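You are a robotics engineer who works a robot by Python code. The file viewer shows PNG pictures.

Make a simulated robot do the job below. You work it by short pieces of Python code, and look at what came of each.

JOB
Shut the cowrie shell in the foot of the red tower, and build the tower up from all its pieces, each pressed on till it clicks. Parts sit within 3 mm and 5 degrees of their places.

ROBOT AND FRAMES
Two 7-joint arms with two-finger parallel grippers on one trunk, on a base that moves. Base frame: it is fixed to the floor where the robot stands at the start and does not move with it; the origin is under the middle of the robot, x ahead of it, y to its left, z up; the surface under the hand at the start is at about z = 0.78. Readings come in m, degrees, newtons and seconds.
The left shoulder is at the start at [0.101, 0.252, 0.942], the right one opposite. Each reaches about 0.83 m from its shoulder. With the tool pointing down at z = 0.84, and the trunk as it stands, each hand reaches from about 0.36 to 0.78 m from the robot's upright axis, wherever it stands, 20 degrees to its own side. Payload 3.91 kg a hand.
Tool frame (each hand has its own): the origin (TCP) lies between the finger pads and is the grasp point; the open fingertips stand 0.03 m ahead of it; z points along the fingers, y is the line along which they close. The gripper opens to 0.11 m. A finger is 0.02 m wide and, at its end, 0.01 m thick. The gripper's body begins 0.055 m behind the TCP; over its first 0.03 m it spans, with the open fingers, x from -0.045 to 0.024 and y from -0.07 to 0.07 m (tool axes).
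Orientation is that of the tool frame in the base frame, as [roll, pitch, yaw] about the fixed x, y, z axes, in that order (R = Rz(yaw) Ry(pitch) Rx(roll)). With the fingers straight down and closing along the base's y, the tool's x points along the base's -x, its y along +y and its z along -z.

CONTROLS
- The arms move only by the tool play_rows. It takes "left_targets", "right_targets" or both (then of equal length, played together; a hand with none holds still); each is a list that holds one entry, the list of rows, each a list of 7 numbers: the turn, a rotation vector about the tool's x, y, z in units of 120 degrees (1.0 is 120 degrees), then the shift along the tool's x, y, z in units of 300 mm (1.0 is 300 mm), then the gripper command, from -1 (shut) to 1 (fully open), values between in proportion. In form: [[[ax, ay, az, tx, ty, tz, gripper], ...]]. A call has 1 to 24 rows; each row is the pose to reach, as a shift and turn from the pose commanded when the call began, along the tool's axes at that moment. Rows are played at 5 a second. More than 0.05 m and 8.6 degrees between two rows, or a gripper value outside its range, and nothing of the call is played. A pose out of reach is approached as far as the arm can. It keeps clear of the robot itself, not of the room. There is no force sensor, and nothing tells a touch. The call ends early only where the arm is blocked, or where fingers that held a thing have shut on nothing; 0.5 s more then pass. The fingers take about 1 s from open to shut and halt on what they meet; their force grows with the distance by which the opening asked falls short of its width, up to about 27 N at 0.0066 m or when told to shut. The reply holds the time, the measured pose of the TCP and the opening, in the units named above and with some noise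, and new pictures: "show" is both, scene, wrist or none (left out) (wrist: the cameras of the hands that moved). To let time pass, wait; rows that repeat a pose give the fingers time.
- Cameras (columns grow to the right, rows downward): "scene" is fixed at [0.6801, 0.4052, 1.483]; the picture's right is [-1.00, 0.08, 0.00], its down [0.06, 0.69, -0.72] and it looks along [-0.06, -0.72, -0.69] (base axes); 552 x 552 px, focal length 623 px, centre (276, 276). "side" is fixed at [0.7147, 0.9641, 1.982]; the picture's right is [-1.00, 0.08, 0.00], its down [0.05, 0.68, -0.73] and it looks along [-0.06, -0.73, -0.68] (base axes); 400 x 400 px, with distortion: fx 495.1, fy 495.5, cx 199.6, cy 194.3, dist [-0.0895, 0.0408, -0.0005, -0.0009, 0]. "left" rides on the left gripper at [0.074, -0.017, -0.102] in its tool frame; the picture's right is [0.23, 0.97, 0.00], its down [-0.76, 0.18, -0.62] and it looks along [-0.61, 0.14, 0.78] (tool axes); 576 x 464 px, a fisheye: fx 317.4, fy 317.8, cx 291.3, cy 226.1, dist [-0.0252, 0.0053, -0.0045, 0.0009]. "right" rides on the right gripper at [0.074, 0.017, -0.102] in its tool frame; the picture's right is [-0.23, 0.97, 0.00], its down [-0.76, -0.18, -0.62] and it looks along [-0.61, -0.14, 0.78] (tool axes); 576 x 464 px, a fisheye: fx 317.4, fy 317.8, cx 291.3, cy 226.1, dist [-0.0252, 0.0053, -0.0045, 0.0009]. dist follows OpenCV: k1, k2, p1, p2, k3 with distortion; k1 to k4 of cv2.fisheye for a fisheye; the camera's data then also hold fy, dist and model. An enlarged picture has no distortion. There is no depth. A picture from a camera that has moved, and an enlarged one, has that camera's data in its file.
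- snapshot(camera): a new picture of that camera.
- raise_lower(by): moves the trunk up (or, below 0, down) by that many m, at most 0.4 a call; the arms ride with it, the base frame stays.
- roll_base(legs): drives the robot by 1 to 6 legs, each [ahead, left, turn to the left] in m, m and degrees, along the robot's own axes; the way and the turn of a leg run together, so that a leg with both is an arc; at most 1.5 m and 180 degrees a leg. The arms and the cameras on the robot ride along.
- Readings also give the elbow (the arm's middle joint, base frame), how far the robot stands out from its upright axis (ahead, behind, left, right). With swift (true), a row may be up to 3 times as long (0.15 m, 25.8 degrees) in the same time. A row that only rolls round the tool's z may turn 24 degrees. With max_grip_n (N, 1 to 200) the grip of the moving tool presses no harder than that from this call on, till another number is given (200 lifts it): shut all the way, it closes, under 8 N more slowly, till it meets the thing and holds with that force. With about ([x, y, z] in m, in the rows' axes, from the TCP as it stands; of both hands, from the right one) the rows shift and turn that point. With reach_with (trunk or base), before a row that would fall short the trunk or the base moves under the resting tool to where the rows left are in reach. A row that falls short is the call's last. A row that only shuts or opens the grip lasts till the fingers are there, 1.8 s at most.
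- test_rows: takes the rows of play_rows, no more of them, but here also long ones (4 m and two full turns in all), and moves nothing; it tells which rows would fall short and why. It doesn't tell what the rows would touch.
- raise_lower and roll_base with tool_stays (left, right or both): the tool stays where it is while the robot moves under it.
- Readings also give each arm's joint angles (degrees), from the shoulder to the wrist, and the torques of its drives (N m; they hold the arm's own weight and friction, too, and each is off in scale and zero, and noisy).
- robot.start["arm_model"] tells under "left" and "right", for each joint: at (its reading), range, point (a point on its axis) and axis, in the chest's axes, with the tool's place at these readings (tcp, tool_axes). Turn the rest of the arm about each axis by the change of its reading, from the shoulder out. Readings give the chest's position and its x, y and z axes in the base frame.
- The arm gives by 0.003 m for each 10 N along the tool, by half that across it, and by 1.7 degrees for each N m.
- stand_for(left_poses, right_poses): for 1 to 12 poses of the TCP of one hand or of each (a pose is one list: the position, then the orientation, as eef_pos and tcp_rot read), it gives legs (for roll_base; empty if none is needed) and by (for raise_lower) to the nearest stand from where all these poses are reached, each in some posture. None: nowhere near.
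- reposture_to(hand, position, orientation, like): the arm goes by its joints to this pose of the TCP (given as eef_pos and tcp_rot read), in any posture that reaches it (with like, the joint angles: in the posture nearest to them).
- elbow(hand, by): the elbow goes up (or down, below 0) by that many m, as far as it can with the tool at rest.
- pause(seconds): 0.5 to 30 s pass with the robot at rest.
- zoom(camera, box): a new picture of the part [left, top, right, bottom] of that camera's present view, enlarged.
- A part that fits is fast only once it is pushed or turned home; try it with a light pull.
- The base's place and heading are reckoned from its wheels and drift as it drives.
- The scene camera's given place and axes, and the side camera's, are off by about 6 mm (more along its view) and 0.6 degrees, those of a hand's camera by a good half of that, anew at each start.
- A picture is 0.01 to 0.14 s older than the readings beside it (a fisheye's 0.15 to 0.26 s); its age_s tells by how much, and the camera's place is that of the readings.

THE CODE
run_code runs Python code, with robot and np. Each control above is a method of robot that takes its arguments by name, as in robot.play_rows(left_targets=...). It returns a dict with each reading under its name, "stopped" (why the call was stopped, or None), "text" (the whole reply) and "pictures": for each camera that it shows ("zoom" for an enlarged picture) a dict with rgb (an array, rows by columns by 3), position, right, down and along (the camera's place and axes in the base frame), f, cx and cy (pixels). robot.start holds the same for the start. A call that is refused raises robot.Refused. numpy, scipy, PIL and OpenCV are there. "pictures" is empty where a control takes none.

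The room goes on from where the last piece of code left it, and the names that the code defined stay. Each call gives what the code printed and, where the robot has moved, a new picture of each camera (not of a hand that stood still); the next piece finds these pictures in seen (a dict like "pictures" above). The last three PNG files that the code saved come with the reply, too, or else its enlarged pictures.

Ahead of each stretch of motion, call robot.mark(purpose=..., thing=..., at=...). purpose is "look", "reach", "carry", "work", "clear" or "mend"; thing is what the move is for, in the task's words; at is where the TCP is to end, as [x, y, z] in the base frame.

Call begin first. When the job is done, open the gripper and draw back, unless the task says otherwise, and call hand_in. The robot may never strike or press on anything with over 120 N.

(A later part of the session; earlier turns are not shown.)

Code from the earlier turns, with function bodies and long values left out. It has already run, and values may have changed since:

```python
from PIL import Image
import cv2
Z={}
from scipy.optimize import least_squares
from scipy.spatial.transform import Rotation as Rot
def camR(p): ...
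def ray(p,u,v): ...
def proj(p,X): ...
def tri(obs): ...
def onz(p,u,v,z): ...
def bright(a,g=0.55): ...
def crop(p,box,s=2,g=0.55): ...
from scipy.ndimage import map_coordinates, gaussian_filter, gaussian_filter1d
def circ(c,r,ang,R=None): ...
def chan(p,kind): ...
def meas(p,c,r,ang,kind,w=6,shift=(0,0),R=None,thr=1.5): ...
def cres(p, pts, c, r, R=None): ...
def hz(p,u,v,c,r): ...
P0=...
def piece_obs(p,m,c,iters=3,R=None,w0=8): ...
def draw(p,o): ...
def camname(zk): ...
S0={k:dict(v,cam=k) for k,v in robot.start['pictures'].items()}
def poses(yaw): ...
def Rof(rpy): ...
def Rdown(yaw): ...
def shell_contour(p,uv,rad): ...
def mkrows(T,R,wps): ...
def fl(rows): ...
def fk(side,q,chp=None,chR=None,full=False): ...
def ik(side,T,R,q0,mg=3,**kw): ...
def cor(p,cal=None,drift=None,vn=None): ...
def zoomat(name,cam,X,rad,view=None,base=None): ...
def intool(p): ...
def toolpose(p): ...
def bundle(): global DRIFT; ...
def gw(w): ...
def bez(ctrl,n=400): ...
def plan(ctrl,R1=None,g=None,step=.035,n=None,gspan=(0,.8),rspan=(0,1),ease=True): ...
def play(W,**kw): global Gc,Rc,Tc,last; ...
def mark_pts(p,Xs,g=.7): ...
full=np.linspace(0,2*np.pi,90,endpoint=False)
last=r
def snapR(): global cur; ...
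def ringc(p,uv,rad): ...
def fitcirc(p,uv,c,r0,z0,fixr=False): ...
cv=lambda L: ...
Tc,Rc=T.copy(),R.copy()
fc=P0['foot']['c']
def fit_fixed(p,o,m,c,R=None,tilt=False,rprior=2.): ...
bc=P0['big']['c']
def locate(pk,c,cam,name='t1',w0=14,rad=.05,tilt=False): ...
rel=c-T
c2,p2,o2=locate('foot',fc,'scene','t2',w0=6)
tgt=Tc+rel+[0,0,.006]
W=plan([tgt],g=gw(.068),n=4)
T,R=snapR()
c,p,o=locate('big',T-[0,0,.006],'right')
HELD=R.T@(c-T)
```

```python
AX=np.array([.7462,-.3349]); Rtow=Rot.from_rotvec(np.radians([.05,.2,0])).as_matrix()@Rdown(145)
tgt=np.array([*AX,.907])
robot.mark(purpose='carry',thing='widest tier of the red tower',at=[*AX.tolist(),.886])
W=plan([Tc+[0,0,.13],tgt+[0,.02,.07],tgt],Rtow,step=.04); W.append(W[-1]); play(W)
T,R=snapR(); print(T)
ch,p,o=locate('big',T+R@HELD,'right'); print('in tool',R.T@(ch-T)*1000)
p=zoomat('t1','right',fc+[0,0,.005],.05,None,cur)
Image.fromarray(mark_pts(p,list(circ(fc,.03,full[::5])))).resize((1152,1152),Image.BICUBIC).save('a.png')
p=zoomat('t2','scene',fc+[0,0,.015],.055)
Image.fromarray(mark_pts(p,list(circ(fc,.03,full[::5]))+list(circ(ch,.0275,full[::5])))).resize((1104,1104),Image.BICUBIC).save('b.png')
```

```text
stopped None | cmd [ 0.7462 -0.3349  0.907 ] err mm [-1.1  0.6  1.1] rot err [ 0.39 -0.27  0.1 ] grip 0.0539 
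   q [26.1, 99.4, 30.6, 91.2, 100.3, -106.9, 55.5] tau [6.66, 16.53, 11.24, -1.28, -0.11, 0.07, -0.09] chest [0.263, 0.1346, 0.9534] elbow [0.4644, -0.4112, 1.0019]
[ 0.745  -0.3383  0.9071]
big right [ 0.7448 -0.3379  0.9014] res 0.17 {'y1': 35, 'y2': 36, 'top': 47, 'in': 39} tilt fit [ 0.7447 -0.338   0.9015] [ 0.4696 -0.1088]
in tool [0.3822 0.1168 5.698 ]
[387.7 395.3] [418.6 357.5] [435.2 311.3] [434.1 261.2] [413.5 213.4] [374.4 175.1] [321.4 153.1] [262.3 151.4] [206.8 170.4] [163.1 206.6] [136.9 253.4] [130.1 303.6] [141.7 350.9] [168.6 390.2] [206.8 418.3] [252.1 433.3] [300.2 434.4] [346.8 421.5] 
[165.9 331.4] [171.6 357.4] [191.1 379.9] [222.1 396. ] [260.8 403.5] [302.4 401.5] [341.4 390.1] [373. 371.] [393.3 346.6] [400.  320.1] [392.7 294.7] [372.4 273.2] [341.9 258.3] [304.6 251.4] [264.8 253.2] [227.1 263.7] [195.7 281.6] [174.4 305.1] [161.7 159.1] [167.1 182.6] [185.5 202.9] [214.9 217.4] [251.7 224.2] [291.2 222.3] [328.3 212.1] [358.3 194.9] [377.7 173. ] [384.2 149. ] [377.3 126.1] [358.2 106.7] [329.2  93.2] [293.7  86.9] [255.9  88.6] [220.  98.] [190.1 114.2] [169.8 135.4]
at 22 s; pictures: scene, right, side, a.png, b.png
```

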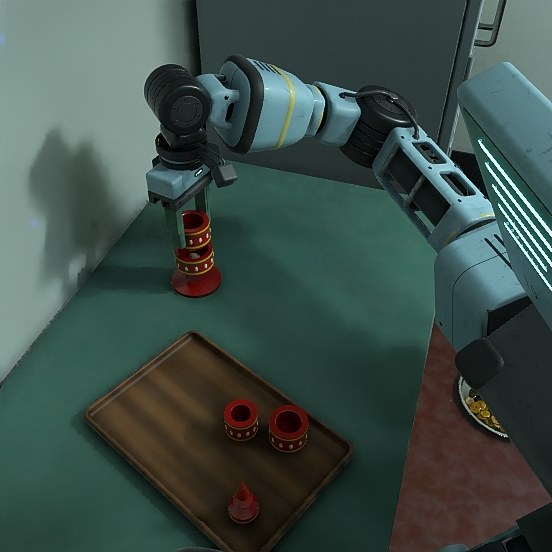

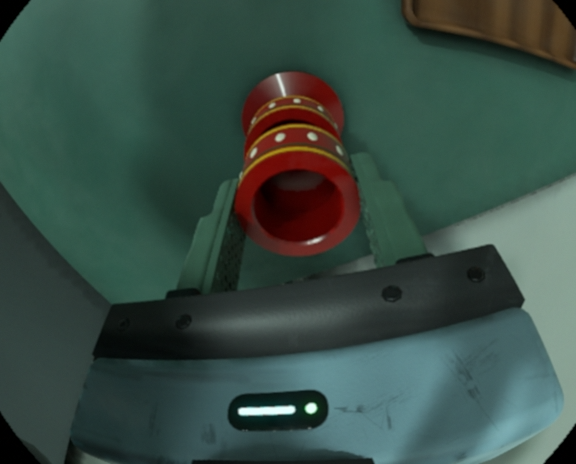

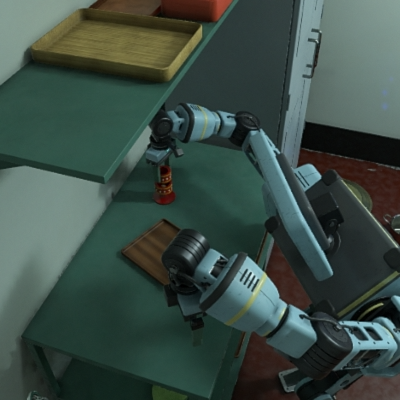

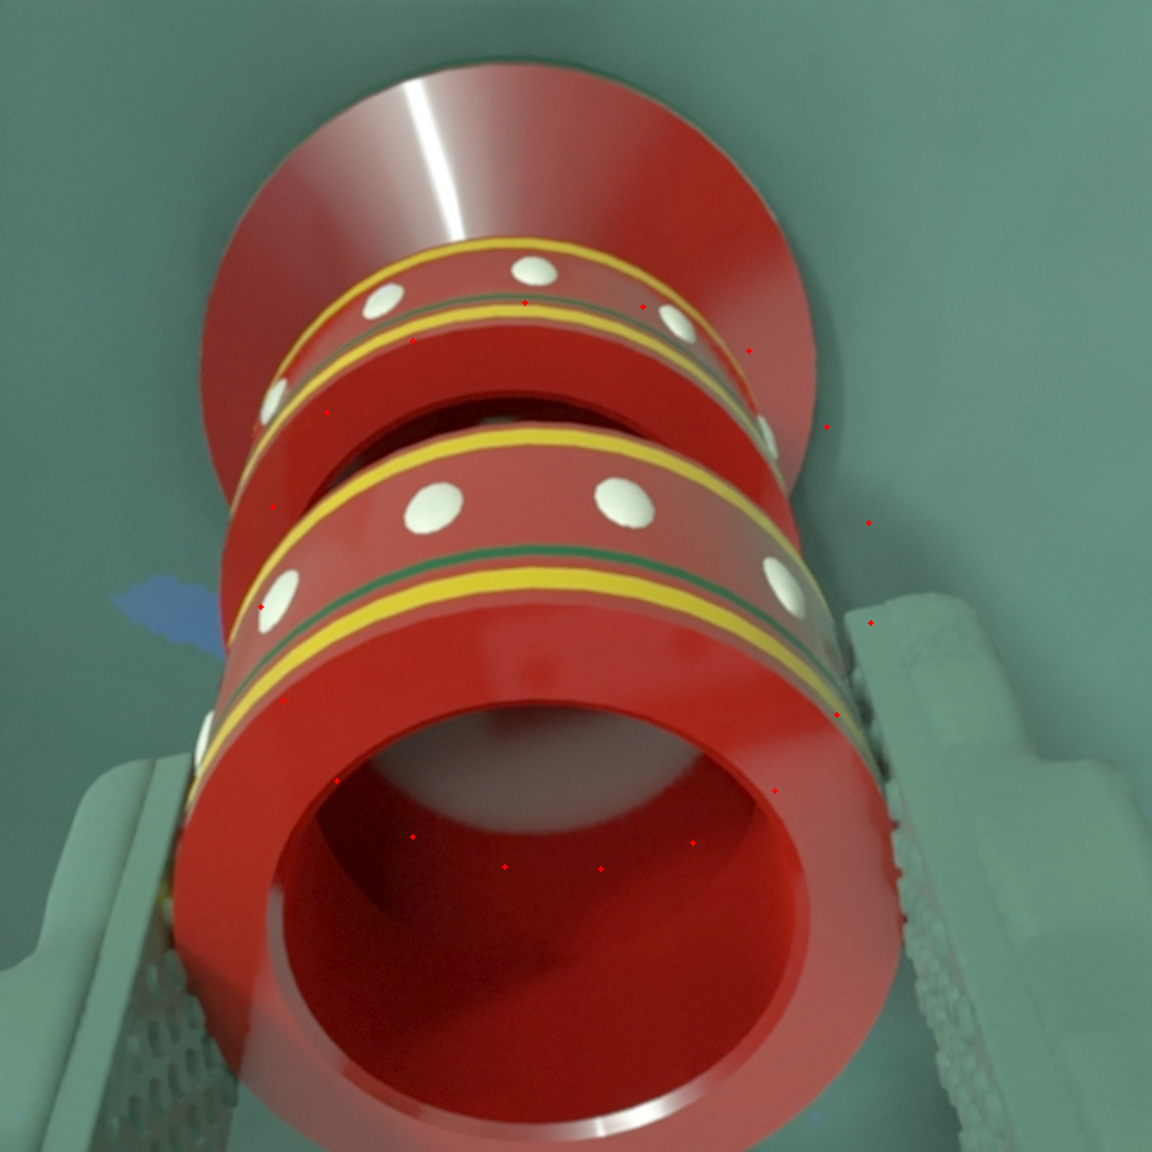

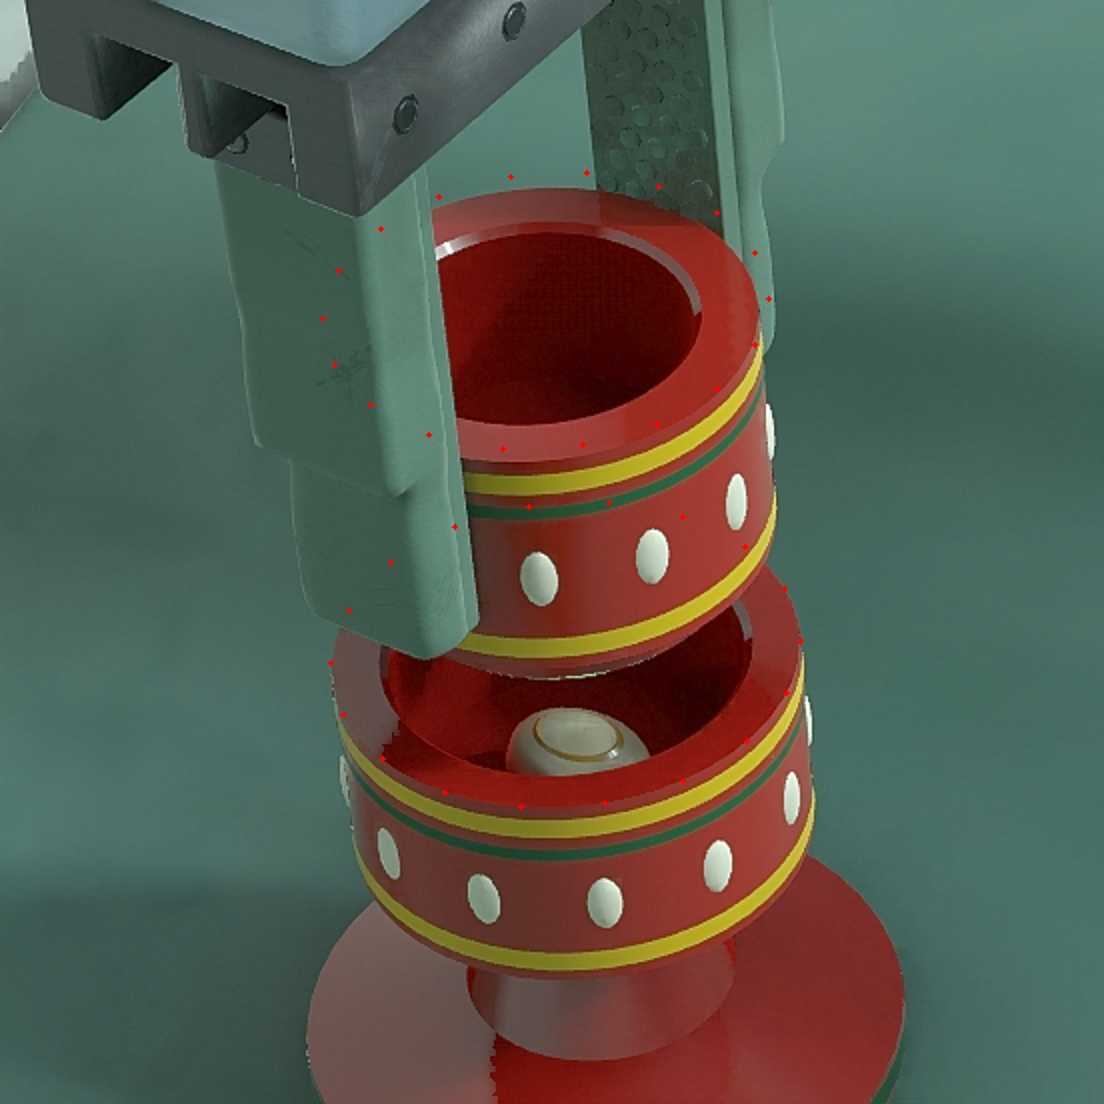

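```python
def coarse(p,m,c,rng=30):
    c=np.array(c); v=p['position']-c; a0=np.arctan2(v[1],v[0]); near=a0+np.radians(np.linspace(-65,65,41))
    P=np.vstack([proj(p,circ(c+[0,0,m[k]],m['ry'],near)) for k in('d1','d2') if k in m]); Y=np.clip(chan(p,'yellow'),0,60)
    g=np.arange(-rng,rng+1,1.); S=np.stack(np.meshgrid(g,g),-1).reshape(-1,2); Q=P[None]+S[:,None]
    sc_=map_coordinates(Y,[Q[...,1]-.5,Q[...,0]-.5],order=1).sum(1); s=S[sc_.argmax()]
    dep=(c-p['position'])@p['along']; return c+(s[0]*p['right']+s[1]*p['down'])*dep/p['f']
def obs_fixed(p,m,c,w=6,iters=3):
    c=np.array(c); c0=c.copy()
    for it in range(iters):
        v=p['position']-c; a0=np.arctan2(v[1],v[0]); near=a0+np.radians(np.linspace(-68,68,41)); far=a0+np.radians(np.linspace(90,270,55))
        o={'top':meas(p,c,m['r'],far,'redout',w-1)}
        for k,d in(('y1','d1'),('y2','d2')):
            if d in m: o[k]=meas(p,c+[0,0,m[d]],m['ry'],near,'yellow',w+4)
        def res(x): return {k:cres(p,o[k],x+[0,0,{'y1':m.get('d1'),'y2':m.get('d2'),'top':0}[k]],m['r'] if k=='top' else m['ry']) for k in o if len(o[k])}
        c=least_squares(lambda x:np.concatenate([(x-c0)*100]+list(res(x).values())),c,loss='cauchy',f_scale=.6,x_scale=1e-3).x
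    for k,e in res(c).items(): o[k]=o[k][np.abs(e)<1.2]
    return o,c
def relfit(items,Tguess=None,rad=.055,cams=('right','scene'),rng=26,save='a.png'):
    # items: [(piece, guess in scene frame, may_tilt)]
    T,R=snapR(); dl=(np.array(last['right_eef_pos'])+[.001,0,-.0013] if Tguess is None else Tguess)-T
    mid=np.mean([i[1] for i in items],0)-[0,0,.012]; D=[];ims=[]
    for cam in cams:
        off=dl if cam=='right' else 0
        p=cor(zoomat('t_'+cam,cam,mid-off,rad,None,cur if cam=='right' else None)); oo={}
        for j,(pk,c,tl) in enumerate(items):
            o,c1=obs_fixed(p,P0[pk],coarse(p,P0[pk],np.array(c)-off,rng if cam!='side' else 12)); D.append((cam,p,j,o)); oo.update({k+pk:v for k,v in o.items()})
            print('  ',cam,pk,c1+off,{k:len(v) for k,v in o.items()})
        im=bright(p['rgb'],.7).copy()
        for v in oo.values():
            for q in v: cv2.circle(im,(int(q[0]),int(q[1])),1,(0,255,255),-1)
        ims.append(cv2.resize(im,(750,750),interpolation=cv2.INTER_CUBIC))
    if save: Image.fromarray(np.hstack(ims)).save(save)
    def f(x):
        r=[(x[:3]-dl)/.004,x[3:6]/np.radians(.15),x[6:9]/.002]; Rv=cv2.Rodrigues(x[3:6])[0]
        for j,(pk,c,tl) in enumerate(items): r.append(x[12+5*j:14+5*j]/np.radians(3 if tl else .05))
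        r.append((x[9:12]-items[0][1])/.003)
        for cam,p,j,o in D:
            m=P0[items[j][0]]; c=x[9+5*j:12+5*j]; Rr=cv2.Rodrigues(np.r_[x[12+5*j:14+5*j],0])[0]
            if cam=='right': c=Rv@(c-x[:3]-T)+T; Rr=Rv@Rr
            if cam=='side': c=c-x[6:9]
            for k in o:
                if len(o[k]): r.append(cres(p,o[k],c+Rr[:,2]*{'y1':m.get('d1'),'y2':m.get('d2'),'top':0}[k],m['r'] if k=='top' else m['ry'],Rr))
        return np.concatenate(r)
    s=least_squares(f,np.r_[dl,np.zeros(6),np.concatenate([np.r_[i[1],0,0] for i in items])],x_scale=1e-3,loss='soft_l1',max_nfev=12); x=s.x; out={}
    for j,(pk,c,tl) in enumerate(items):
        out[pk]=(x[9+5*j:12+5*j],cv2.Rodrigues(np.r_[x[12+5*j:14+5*j],0])[0]); print(pk,out[pk][0],'tilt',np.round(np.degrees(x[12+5*j:14+5*j]),2))
    out['T']=T+x[:3]; out['R']=R; print('TCP',out['T'],'cmd',Tc,'med res',np.median(np.abs(s.fun)).round(2),'last in tool',R.T@(out[items[-1][0]][0]-out['T'])*1000)
    for a,b in zip(items[:-1],items[1:]):
        h=P0[b[0]].get('h',.033); print(b[0],'shoulder rel',a[0],'top, mm',np.round((out[b[0]][0]-out[b[0]][1][:,2]*h-out[a[0]][0])*1000,2))
    return out
F=relfit([('foot',fc,False),('big',np.array([.746,-.3345,.9012]),True)])
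```

```text
right foot [ 0.7468 -0.3373  0.8403] {'top': 3, 'y1': 34, 'y2': 32}
   right big [ 0.7459 -0.3339  0.9011] {'top': 52, 'y1': 34, 'y2': 36}
   scene foot [ 0.7467 -0.3348  0.8477] {'top': 17, 'y1': 41, 'y2': 41}
   scene big [ 0.7462 -0.3375  0.8995] {'top': 34, 'y1': 27, 'y2': 29}
foot [ 0.7468 -0.3363  0.8463] tilt [-0.02 -0.02]
big [ 0.7461 -0.334   0.9024] tilt [ 0.35 -0.19]
TCP [ 0.7464 -0.3343  0.908 ] cmd [ 0.7462 -0.3349  0.907 ] med res 0.21 last in tool [0.3786 0.0699 5.6102]
big shoulder rel foot top, mm [-0.56  2.54 23.1 ]
at 22 s; pictures: a.png
```

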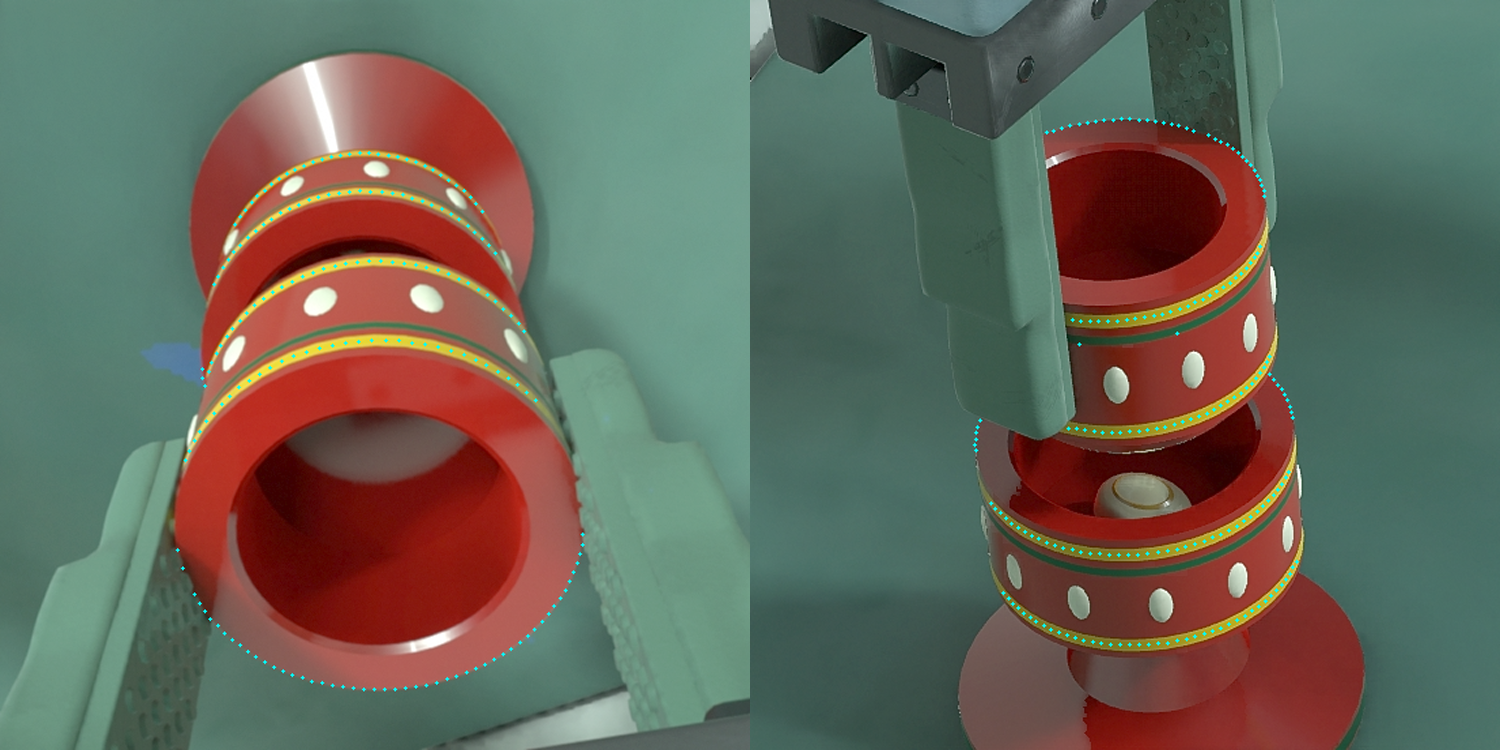

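```python
last=robot.pause(seconds=0.5); print(last['right_eef_pos'],last['right_tcp_rot'],snapR()[0],last['right_joint angles'])
F=relfit([('foot',fc,False),('big',np.array([.746,-.3345,.9012]),True)])
```

```text
[0.7451, -0.334, 0.9084] [179.6, -0.2, 145.1] [ 0.7449 -0.338   0.9074] [26.0, 99.5, 30.6, 91.2, 100.3, -106.8, 55.6]
   right foot [ 0.7463 -0.3333  0.8481] {'top': 3, 'y1': 34, 'y2': 32}
   right big [ 0.7459 -0.3336  0.9014] {'top': 52, 'y1': 34, 'y2': 37}
   scene foot [ 0.7468 -0.3349  0.8476] {'top': 17, 'y1': 41, 'y2': 41}
   scene big [ 0.7463 -0.337   0.9001] {'top': 34, 'y1': 27, 'y2': 29}
foot [ 0.7467 -0.3348  0.8477] tilt [-0.  0.]
big [ 0.7462 -0.3351  0.9016] tilt [ 0.32 -0.06]
TCP [ 0.7465 -0.3354  0.9073] cmd [ 0.7462 -0.3349  0.907 ] med res 0.06 last in tool [0.3947 0.0416 5.6377]
big shoulder rel foot top, mm [-0.51 -0.11 20.88]
at 22 s; pictures: scene, side, a.png
```

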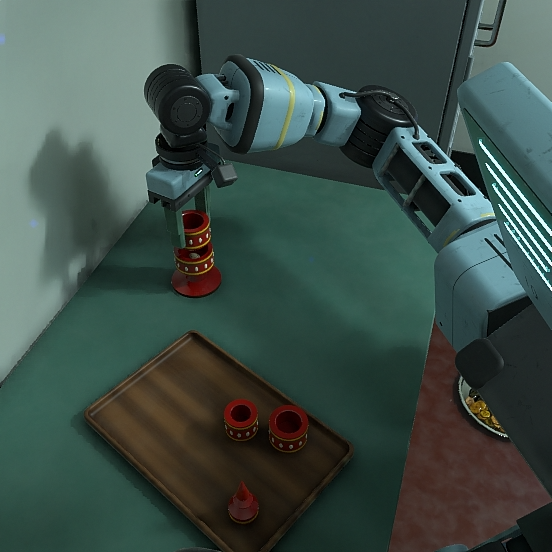

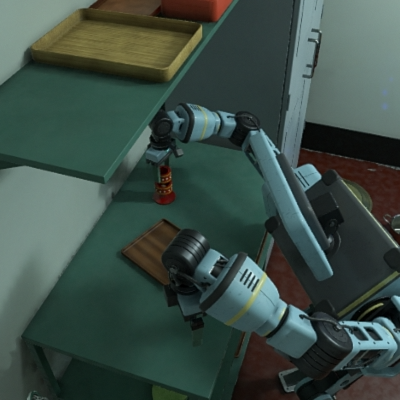

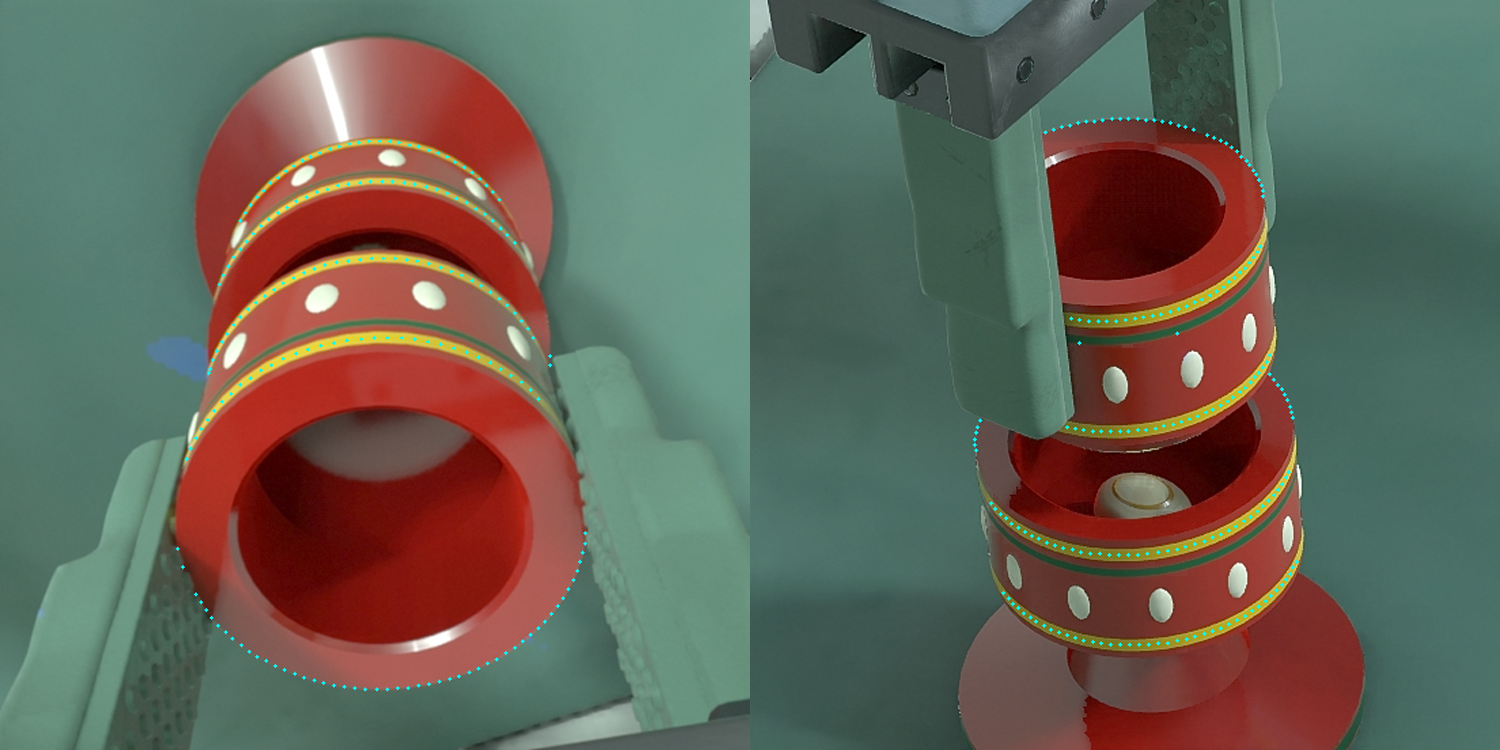

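```python
def settle():
    global last
    last=robot.pause(seconds=0.5); print('settled err',np.round((np.array(last['right_eef_pos'])-Tc)*1000,1),last['right_tcp_rot'],'tau',last['right_joint torques'],'grip',last['right_grip_width'])
tgt=Tc+[.0003,.0001,-.0212]; SEAT=tgt.copy()
robot.mark(purpose='carry',thing='widest tier of the red tower',at=tgt.tolist())
play(plan([tgt+[0,0,.015],tgt],n=5)); settle()
F=relfit([('foot',fc,False),('big',fc+[0,0,.034],True)],rng=14)
```

```text
stopped None | cmd [ 0.7465 -0.3348  0.8858] err mm [ 0.4 -0.7  3.8] rot err [ 0.34 -0.35  0.1 ] grip 0.0539 
   q [25.6, 97.5, 29.6, 92.7, 98.6, -105.4, 55.9] tau [6.64, 16.09, 11.17, -1.04, -0.1, -0.07, -0.05] chest [0.2628, 0.1349, 0.9535] elbow [0.4597, -0.4125, 0.9931]
settled err [ 0.3 -1.   3.8] [179.6, -0.1, 145.1] tau [6.07, 16.52, 11.23, -0.88, -0.08, -0.02, -0.03] grip 0.0539
   right foot [ 0.7473 -0.3347  0.8488] {'top': 4, 'y1': 33, 'y2': 32}
   right big [ 0.7475 -0.3354  0.8826] {'top': 52, 'y1': 29, 'y2': 38}
   scene foot [ 0.7468 -0.3348  0.8476] {'top': 8, 'y1': 41, 'y2': 41}
   scene big [ 0.7469 -0.337   0.8805] {'top': 33, 'y1': 27, 'y2': 29}
foot [ 0.7467 -0.3345  0.8478] tilt [0. 0.]
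big [ 0.7468 -0.3351  0.8821] tilt [ 0.4  -0.14]
TCP [ 0.7471 -0.3354  0.8878] cmd [ 0.7465 -0.3348  0.8858] med res 0.07 last in tool [0.3824 0.0379 5.6522]
big shoulder rel foot top, mm [ 0.13 -0.41  1.27]
at 24 s; pictures: scene, right, side, a.png
```

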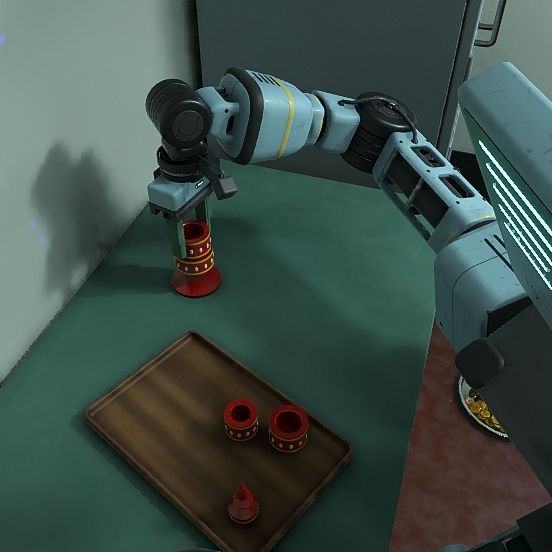

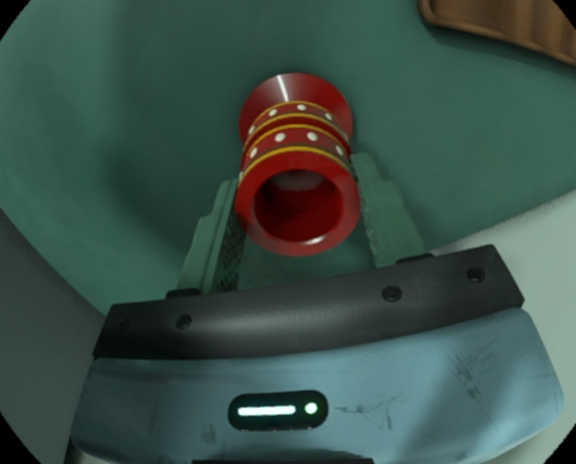

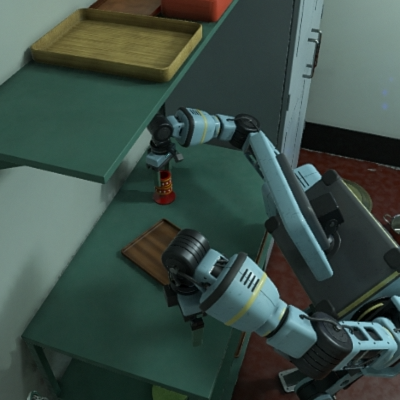

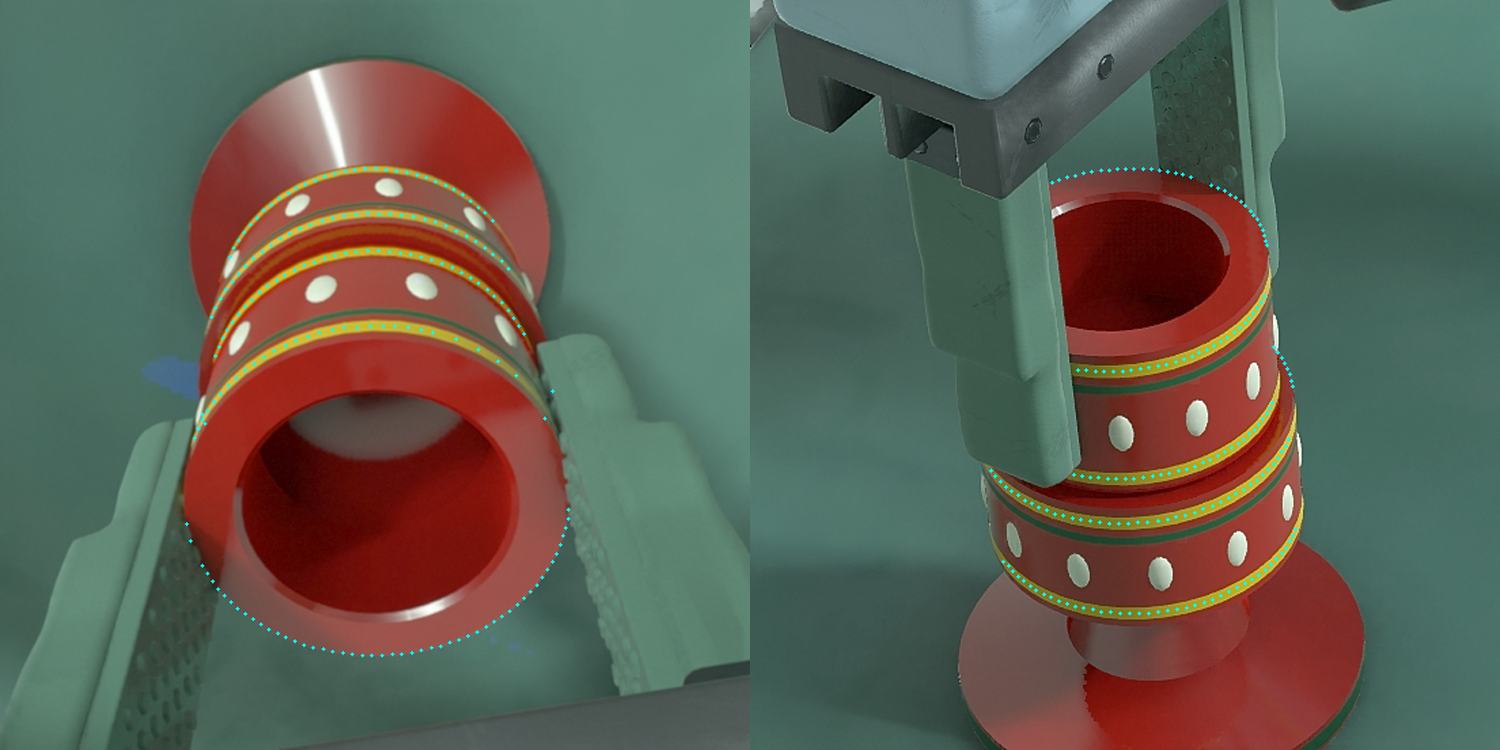

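```python
tgt=SEAT+[0,0,-.007]
robot.mark(purpose='work',thing='widest tier of the red tower',at=SEAT.tolist())
play(plan([tgt],n=3)); settle()
F=relfit([('foot',fc,False),('big',fc+[0,0,.033],True)],rng=14)
```

```text
stopped None | cmd [ 0.7465 -0.3348  0.8788] err mm [-1.5 -0.6  9.5] rot err [ 0.06 -0.4   0.1 ] grip 0.0539 
   q [25.5, 97.4, 29.5, 92.8, 98.3, -105.3, 55.9] tau [3.18, 12.59, 5.74, -0.84, -0.05, 0.04, -0.06] chest [0.2642, 0.1361, 0.9545] elbow [0.4609, -0.415, 0.9931]
settled err [-1.5 -0.7  9.5] [179.8, 0.1, 145.1] tau [3.68, 12.71, 6.18, -0.72, -0.09, -0.1, -0.01] grip 0.0539
   right foot [ 0.7455 -0.3348  0.8492] {'top': 2, 'y1': 33, 'y2': 33}
   right big [ 0.7457 -0.3352  0.8813] {'top': 52, 'y1': 35, 'y2': 37}
   scene foot [ 0.7466 -0.3348  0.8476] {'top': 7, 'y1': 40, 'y2': 41}
   scene big [ 0.7466 -0.3356  0.8802] {'top': 34, 'y1': 27, 'y2': 29}
foot [ 0.7466 -0.3343  0.8481] tilt [ 0. -0.]
big [ 0.7466 -0.3345  0.8811] tilt [ 0.18 -0.15]
TCP [ 0.7469 -0.3347  0.8868] cmd [ 0.7465 -0.3348  0.8788] med res 0.07 last in tool [0.3874 0.0036 5.6481]
big shoulder rel foot top, mm [ 0.07 -0.08  0.08]
at 25 s; pictures: scene, side, a.png
```

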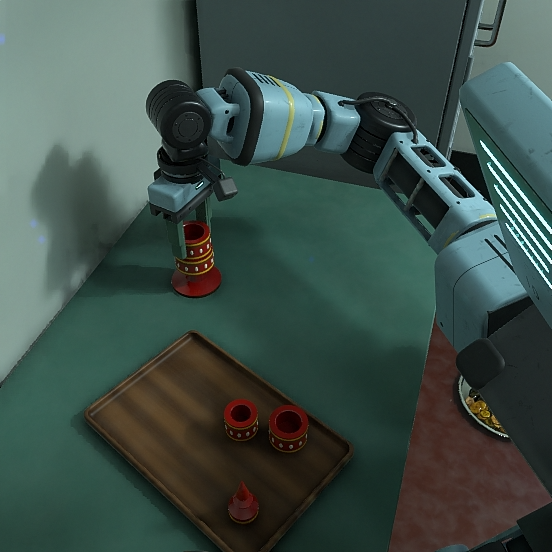

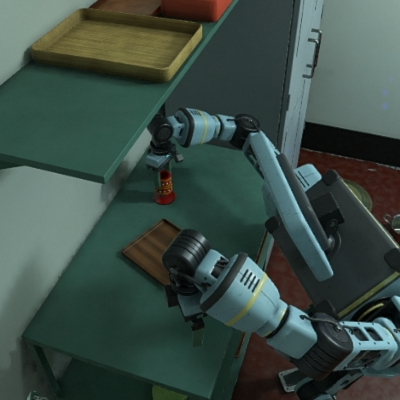

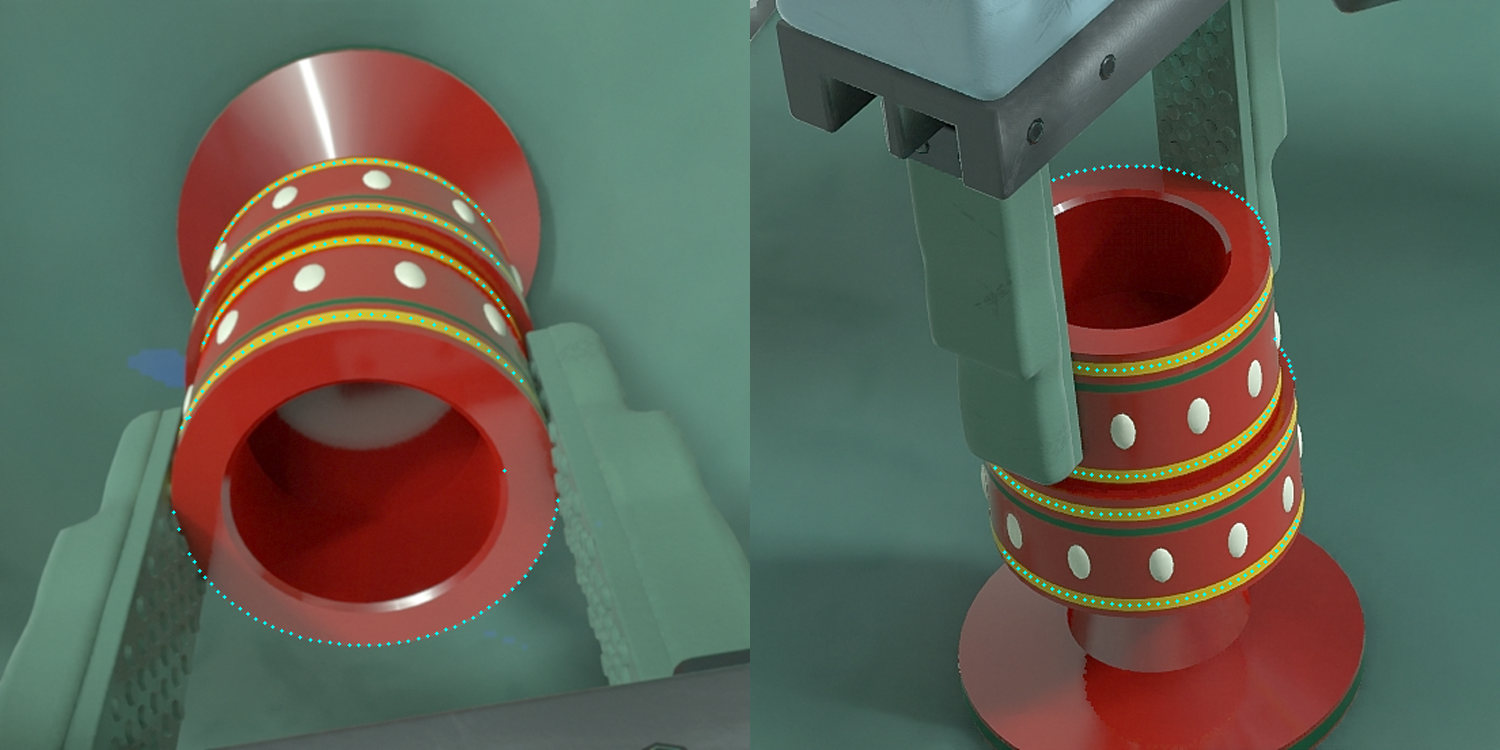

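```python
tgt=SEAT+[0,0,.004]
robot.mark(purpose='work',thing='widest tier of the red tower',at=tgt.tolist())
play(plan([tgt],n=3)); settle()
F=relfit([('foot',fc+[0,0,.002],True),('big',fc+[0,0,.036],True)],rng=14)
```

```text
stopped None | cmd [ 0.7465 -0.3348  0.8898] err mm [-0.3 -2.3  1.9] rot err [ 0.36 -0.49 -0.1 ] grip 0.0539 
   q [25.9, 97.7, 29.6, 92.4, 98.8, -105.7, 55.8] tau [6.9, 17.6, 12.28, -0.99, -0.02, -0.01, -0.03] chest [0.2626, 0.1343, 0.9536] elbow [0.4618, -0.4146, 0.9901]
settled err [-0.2 -2.2  2. ] [179.5, 0.0, 144.9] tau [6.81, 17.51, 12.21, -0.83, -0.07, 0.01, -0.03] grip 0.0539
   right foot [ 0.7467 -0.3359  0.8533] {'top': 3, 'y1': 33, 'y2': 33}
   right big [ 0.7471 -0.3366  0.8848] {'top': 52, 'y1': 26, 'y2': 38}
   scene foot [ 0.7464 -0.3343  0.853 ] {'top': 8, 'y1': 40, 'y2': 41}
   scene big [ 0.7466 -0.338   0.883 ] {'top': 34, 'y1': 27, 'y2': 29}
foot [ 0.7465 -0.3358  0.8516] tilt [0.1  0.01]
big [ 0.7466 -0.3361  0.8846] tilt [0.18 0.  ]
TCP [ 0.7468 -0.3365  0.8903] cmd [ 0.7465 -0.3348  0.8898] med res 0.12 last in tool [0.4074 0.0981 5.6474]
big shoulder rel foot top, mm [ 0.02 -0.19  0.08]
at 27 s; pictures: scene, right, side, a.png
```

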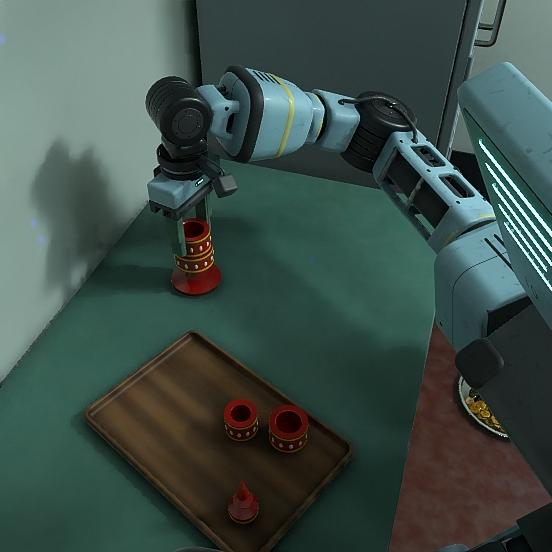

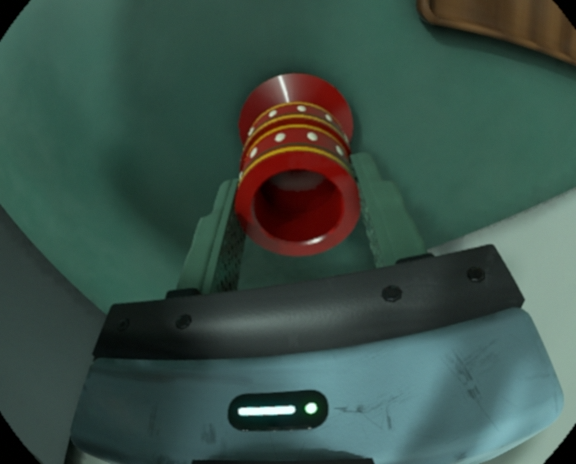

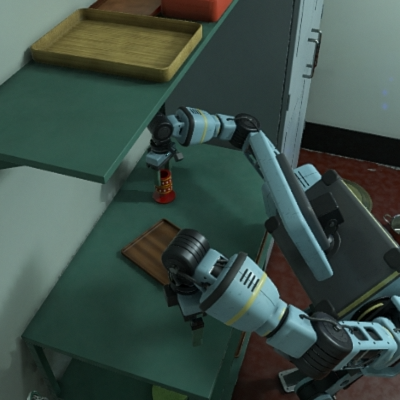

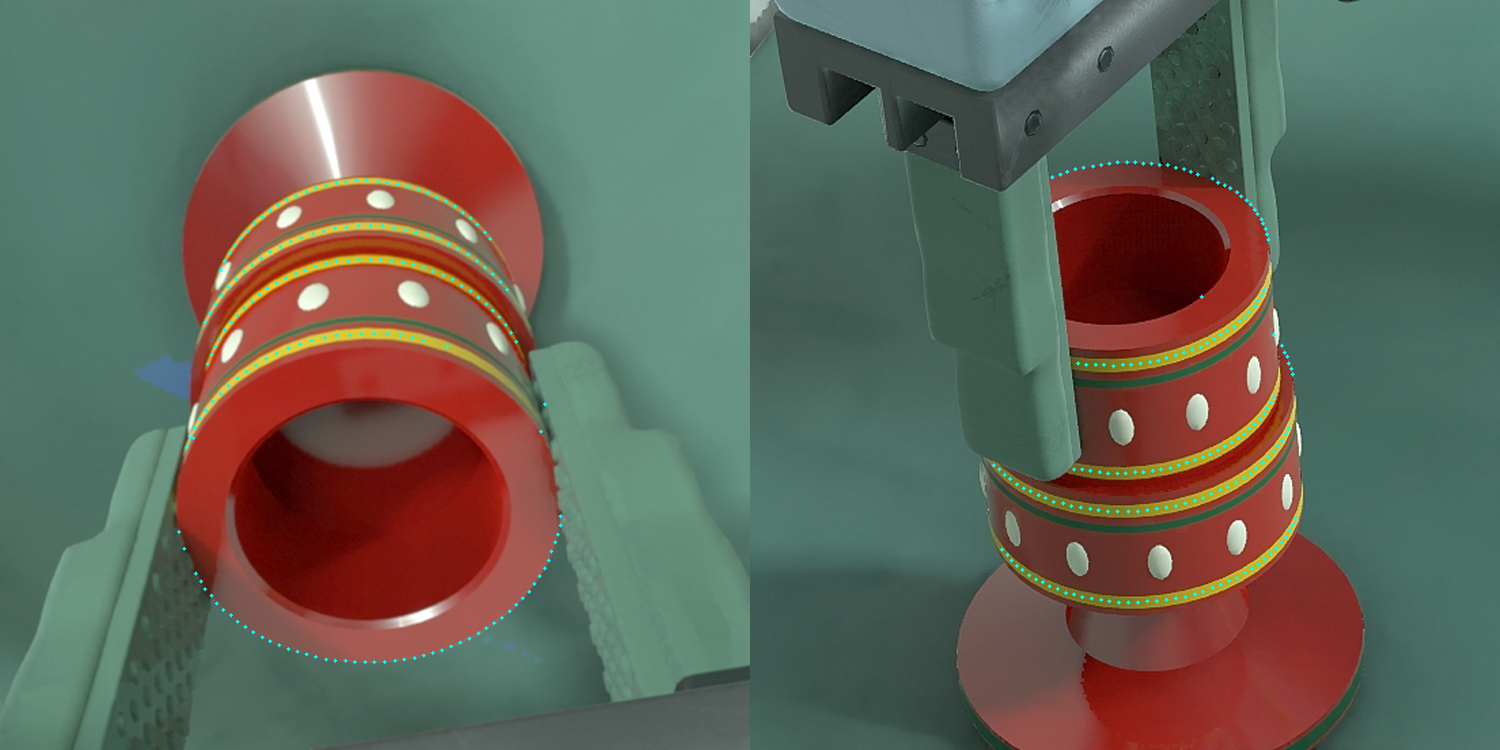

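```python
def scene_xy(pk,c,z=.824,rng=30):
    p=cor(zoomat('t2','scene',np.array(c)-[0,0,.012],.05)); o,c1=obs_fixed(p,P0[pk],coarse(p,P0[pk],c,rng)); d=c1-p['position']
    c1=p['position']+d*(z-p['position'][2])/d[2]; print(pk,c1,{k:len(v) for k,v in o.items()}); return c1
sm=scene_xy('small',onz(cor(S0['scene']),241,413,.824)); mc=scene_xy('mid',P0['mid']['c'])
tgt=SEAT+[0,.001,-.0003]
robot.mark(purpose='carry',thing='red tower',at=tgt.tolist())
play(plan([tgt],n=2))
robot.mark(purpose='clear',thing='widest tier of the red tower',at=(tgt+[0,0,.038]).tolist())
g=gw(.07); W=[(Tc,Rc,g)]+[(p,R_,g) for p,R_,_ in plan([tgt+[0,0,.038]],n=3)]; play(W)
tgt=np.array([mc[0],mc[1],.866])
W=plan([Tc+[-.02,.06,.02],tgt+[0,0,.08],tgt],Rdown(160),step=.04)
t=robot.test_rows(right_targets=fl(mkrows(Tc,Rc,W))); print(len(W),t['text'])
if 'every row' in t['text']:
    robot.mark(purpose='reach',thing='middle tier of the red tower',at=[float(mc[0]),float(mc[1]),.829]); play(W); settle()
    T,R=snapR(); c,p,o=locate('mid',mc,'right'); rel=c-T; print('rel',rel*1000); Image.fromarray(draw(p,o)).save('a.png')
```

```text
small [ 0.6859 -0.0451  0.824 ] {'top': 55, 'y1': 41, 'y2': 40}
mid [ 0.6278 -0.0281  0.824 ] {'top': 55, 'y1': 41, 'y2': 40}
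stopped None | cmd [ 0.7465 -0.3338  0.8855] err mm [-2.4  0.   2.3] rot err [ 0.2  -0.37  0.1 ] grip 0.0539 
   q [25.6, 97.6, 29.4, 92.9, 98.7, -105.2, 56.2] tau [6.28, 17.09, 11.7, -0.47, 0.0, 0.02, 0.01] chest [0.2627, 0.1342, 0.9537] elbow [0.458, -0.4157, 0.9922]
stopped None | cmd [ 0.7465 -0.3338  0.9235] err mm [ 0.2 -0.4  1.8] rot err [ 0.2  -0.37  0.1 ] grip 0.0703 
   q [26.5, 101.7, 30.7, 89.6, 102.1, -107.5, 55.2] tau [6.66, 17.22, 11.43, -1.35, -0.05, -0.04, -0.01] chest [0.2626, 0.1343, 0.9537] elbow [0.4638, -0.4089, 1.016]
12 every row is in reach
stopped None | cmd [ 0.6278 -0.0281  0.866 ] err mm [-0.1  0.5  2.6] rot err [-0.1  -0.28  0.2 ] grip 0.0703 
   q [10.3, 129.3, 43.4, 131.5, 120.8, -73.7, 95.1] tau [8.52, 5.9, 8.39, -3.15, -0.13, -0.01, -0.03] chest [0.2626, 0.1344, 0.9538] elbow [0.5277, -0.3104, 1.1325]
settled err [-0.1  0.2  2.9] [179.9, 0.2, 160.2] tau [8.46, 5.61, 8.51, -3.79, -0.04, 0.0, -0.01] grip 0.0703
mid right [ 0.6264 -0.0293  0.824 ] res 0.22 {'y1': 38, 'y2': 35, 'top': 49, 'in': 34} tilt fit [ 0.6265 -0.0293  0.824 ] [0.1097 0.204 ]
rel [  0.107    1.0021 -43.7212]
at 32 s; pictures: scene, right, side, a.png
```

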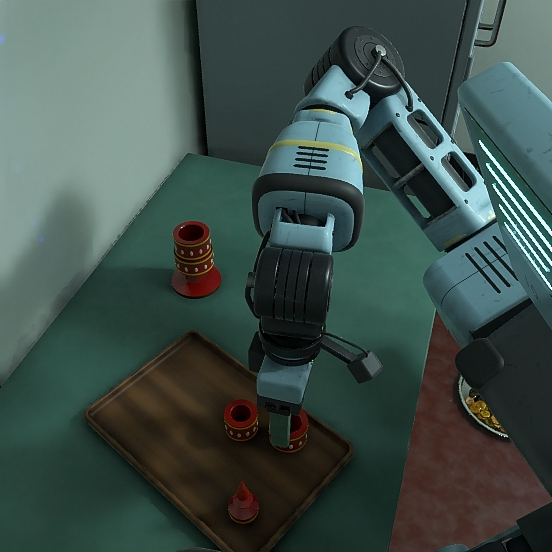

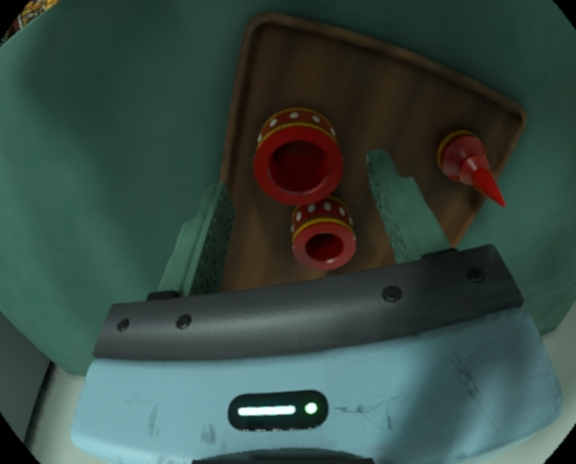

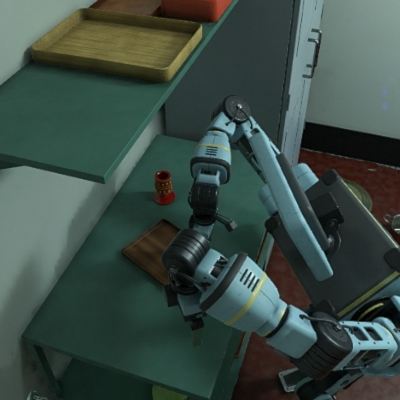

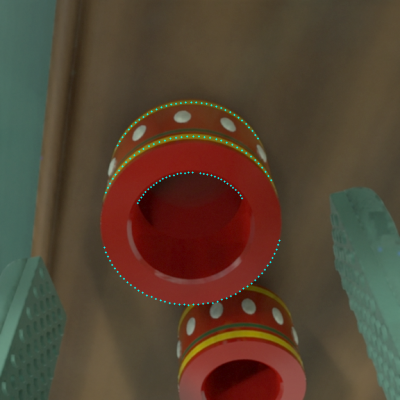

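```python
tb=scene_xy('big',fc+[0,0,.033],z=.881,rng=14); tf=scene_xy('foot',fc,z=.848,rng=14)
zoomat('v4spire','right',[.688,.08,.81],.07,None,cur); T4=T.copy(); d4=mc-c
tgt=Tc+rel+[0,0,.006]
robot.mark(purpose='reach',thing='middle tier of the red tower',at=tgt.tolist())
W=plan([tgt],g=gw(.061),n=4); W.append((tgt,Rc,-1)); play(W)
T,R=snapR()
c,p,o=locate('mid',T-[0,0,.006],'right'); HELD=R.T@(c-T); print('in tool',HELD*1000)
Image.fromarray(draw(p,o)).save('a.png'); crop(Z['v4spire'],(0,0,576,576),1.5,.6).save('b.png')
```

```text
big [ 0.7469 -0.3333  0.881 ] {'top': 55, 'y1': 41, 'y2': 41}
foot [ 0.7469 -0.3331  0.848 ] {'top': 14, 'y1': 41, 'y2': 41}
stopped None | cmd [ 0.6279 -0.0271  0.8283] err mm [-1.2  0.9  2.4] rot err [ 0.03 -0.22  0.2 ] grip 0.0468 
   q [6.4, 130.2, 40.5, 134.0, 115.2, -68.2, 98.0] tau [7.97, 5.74, 8.81, -3.02, -0.06, 0.03, -0.02] chest [0.2626, 0.1342, 0.9538] elbow [0.5371, -0.3047, 1.1228]
mid right [ 0.6273 -0.0287  0.8239] res 0.21 {'y1': 33, 'y2': 34, 'top': 45, 'in': 23} tilt fit [ 0.6273 -0.0288  0.824 ] [0.1945 0.1557]
in tool [-1.3261  0.071   5.744 ]
at 34 s; pictures: scene, right, side, a.png, b.png
```

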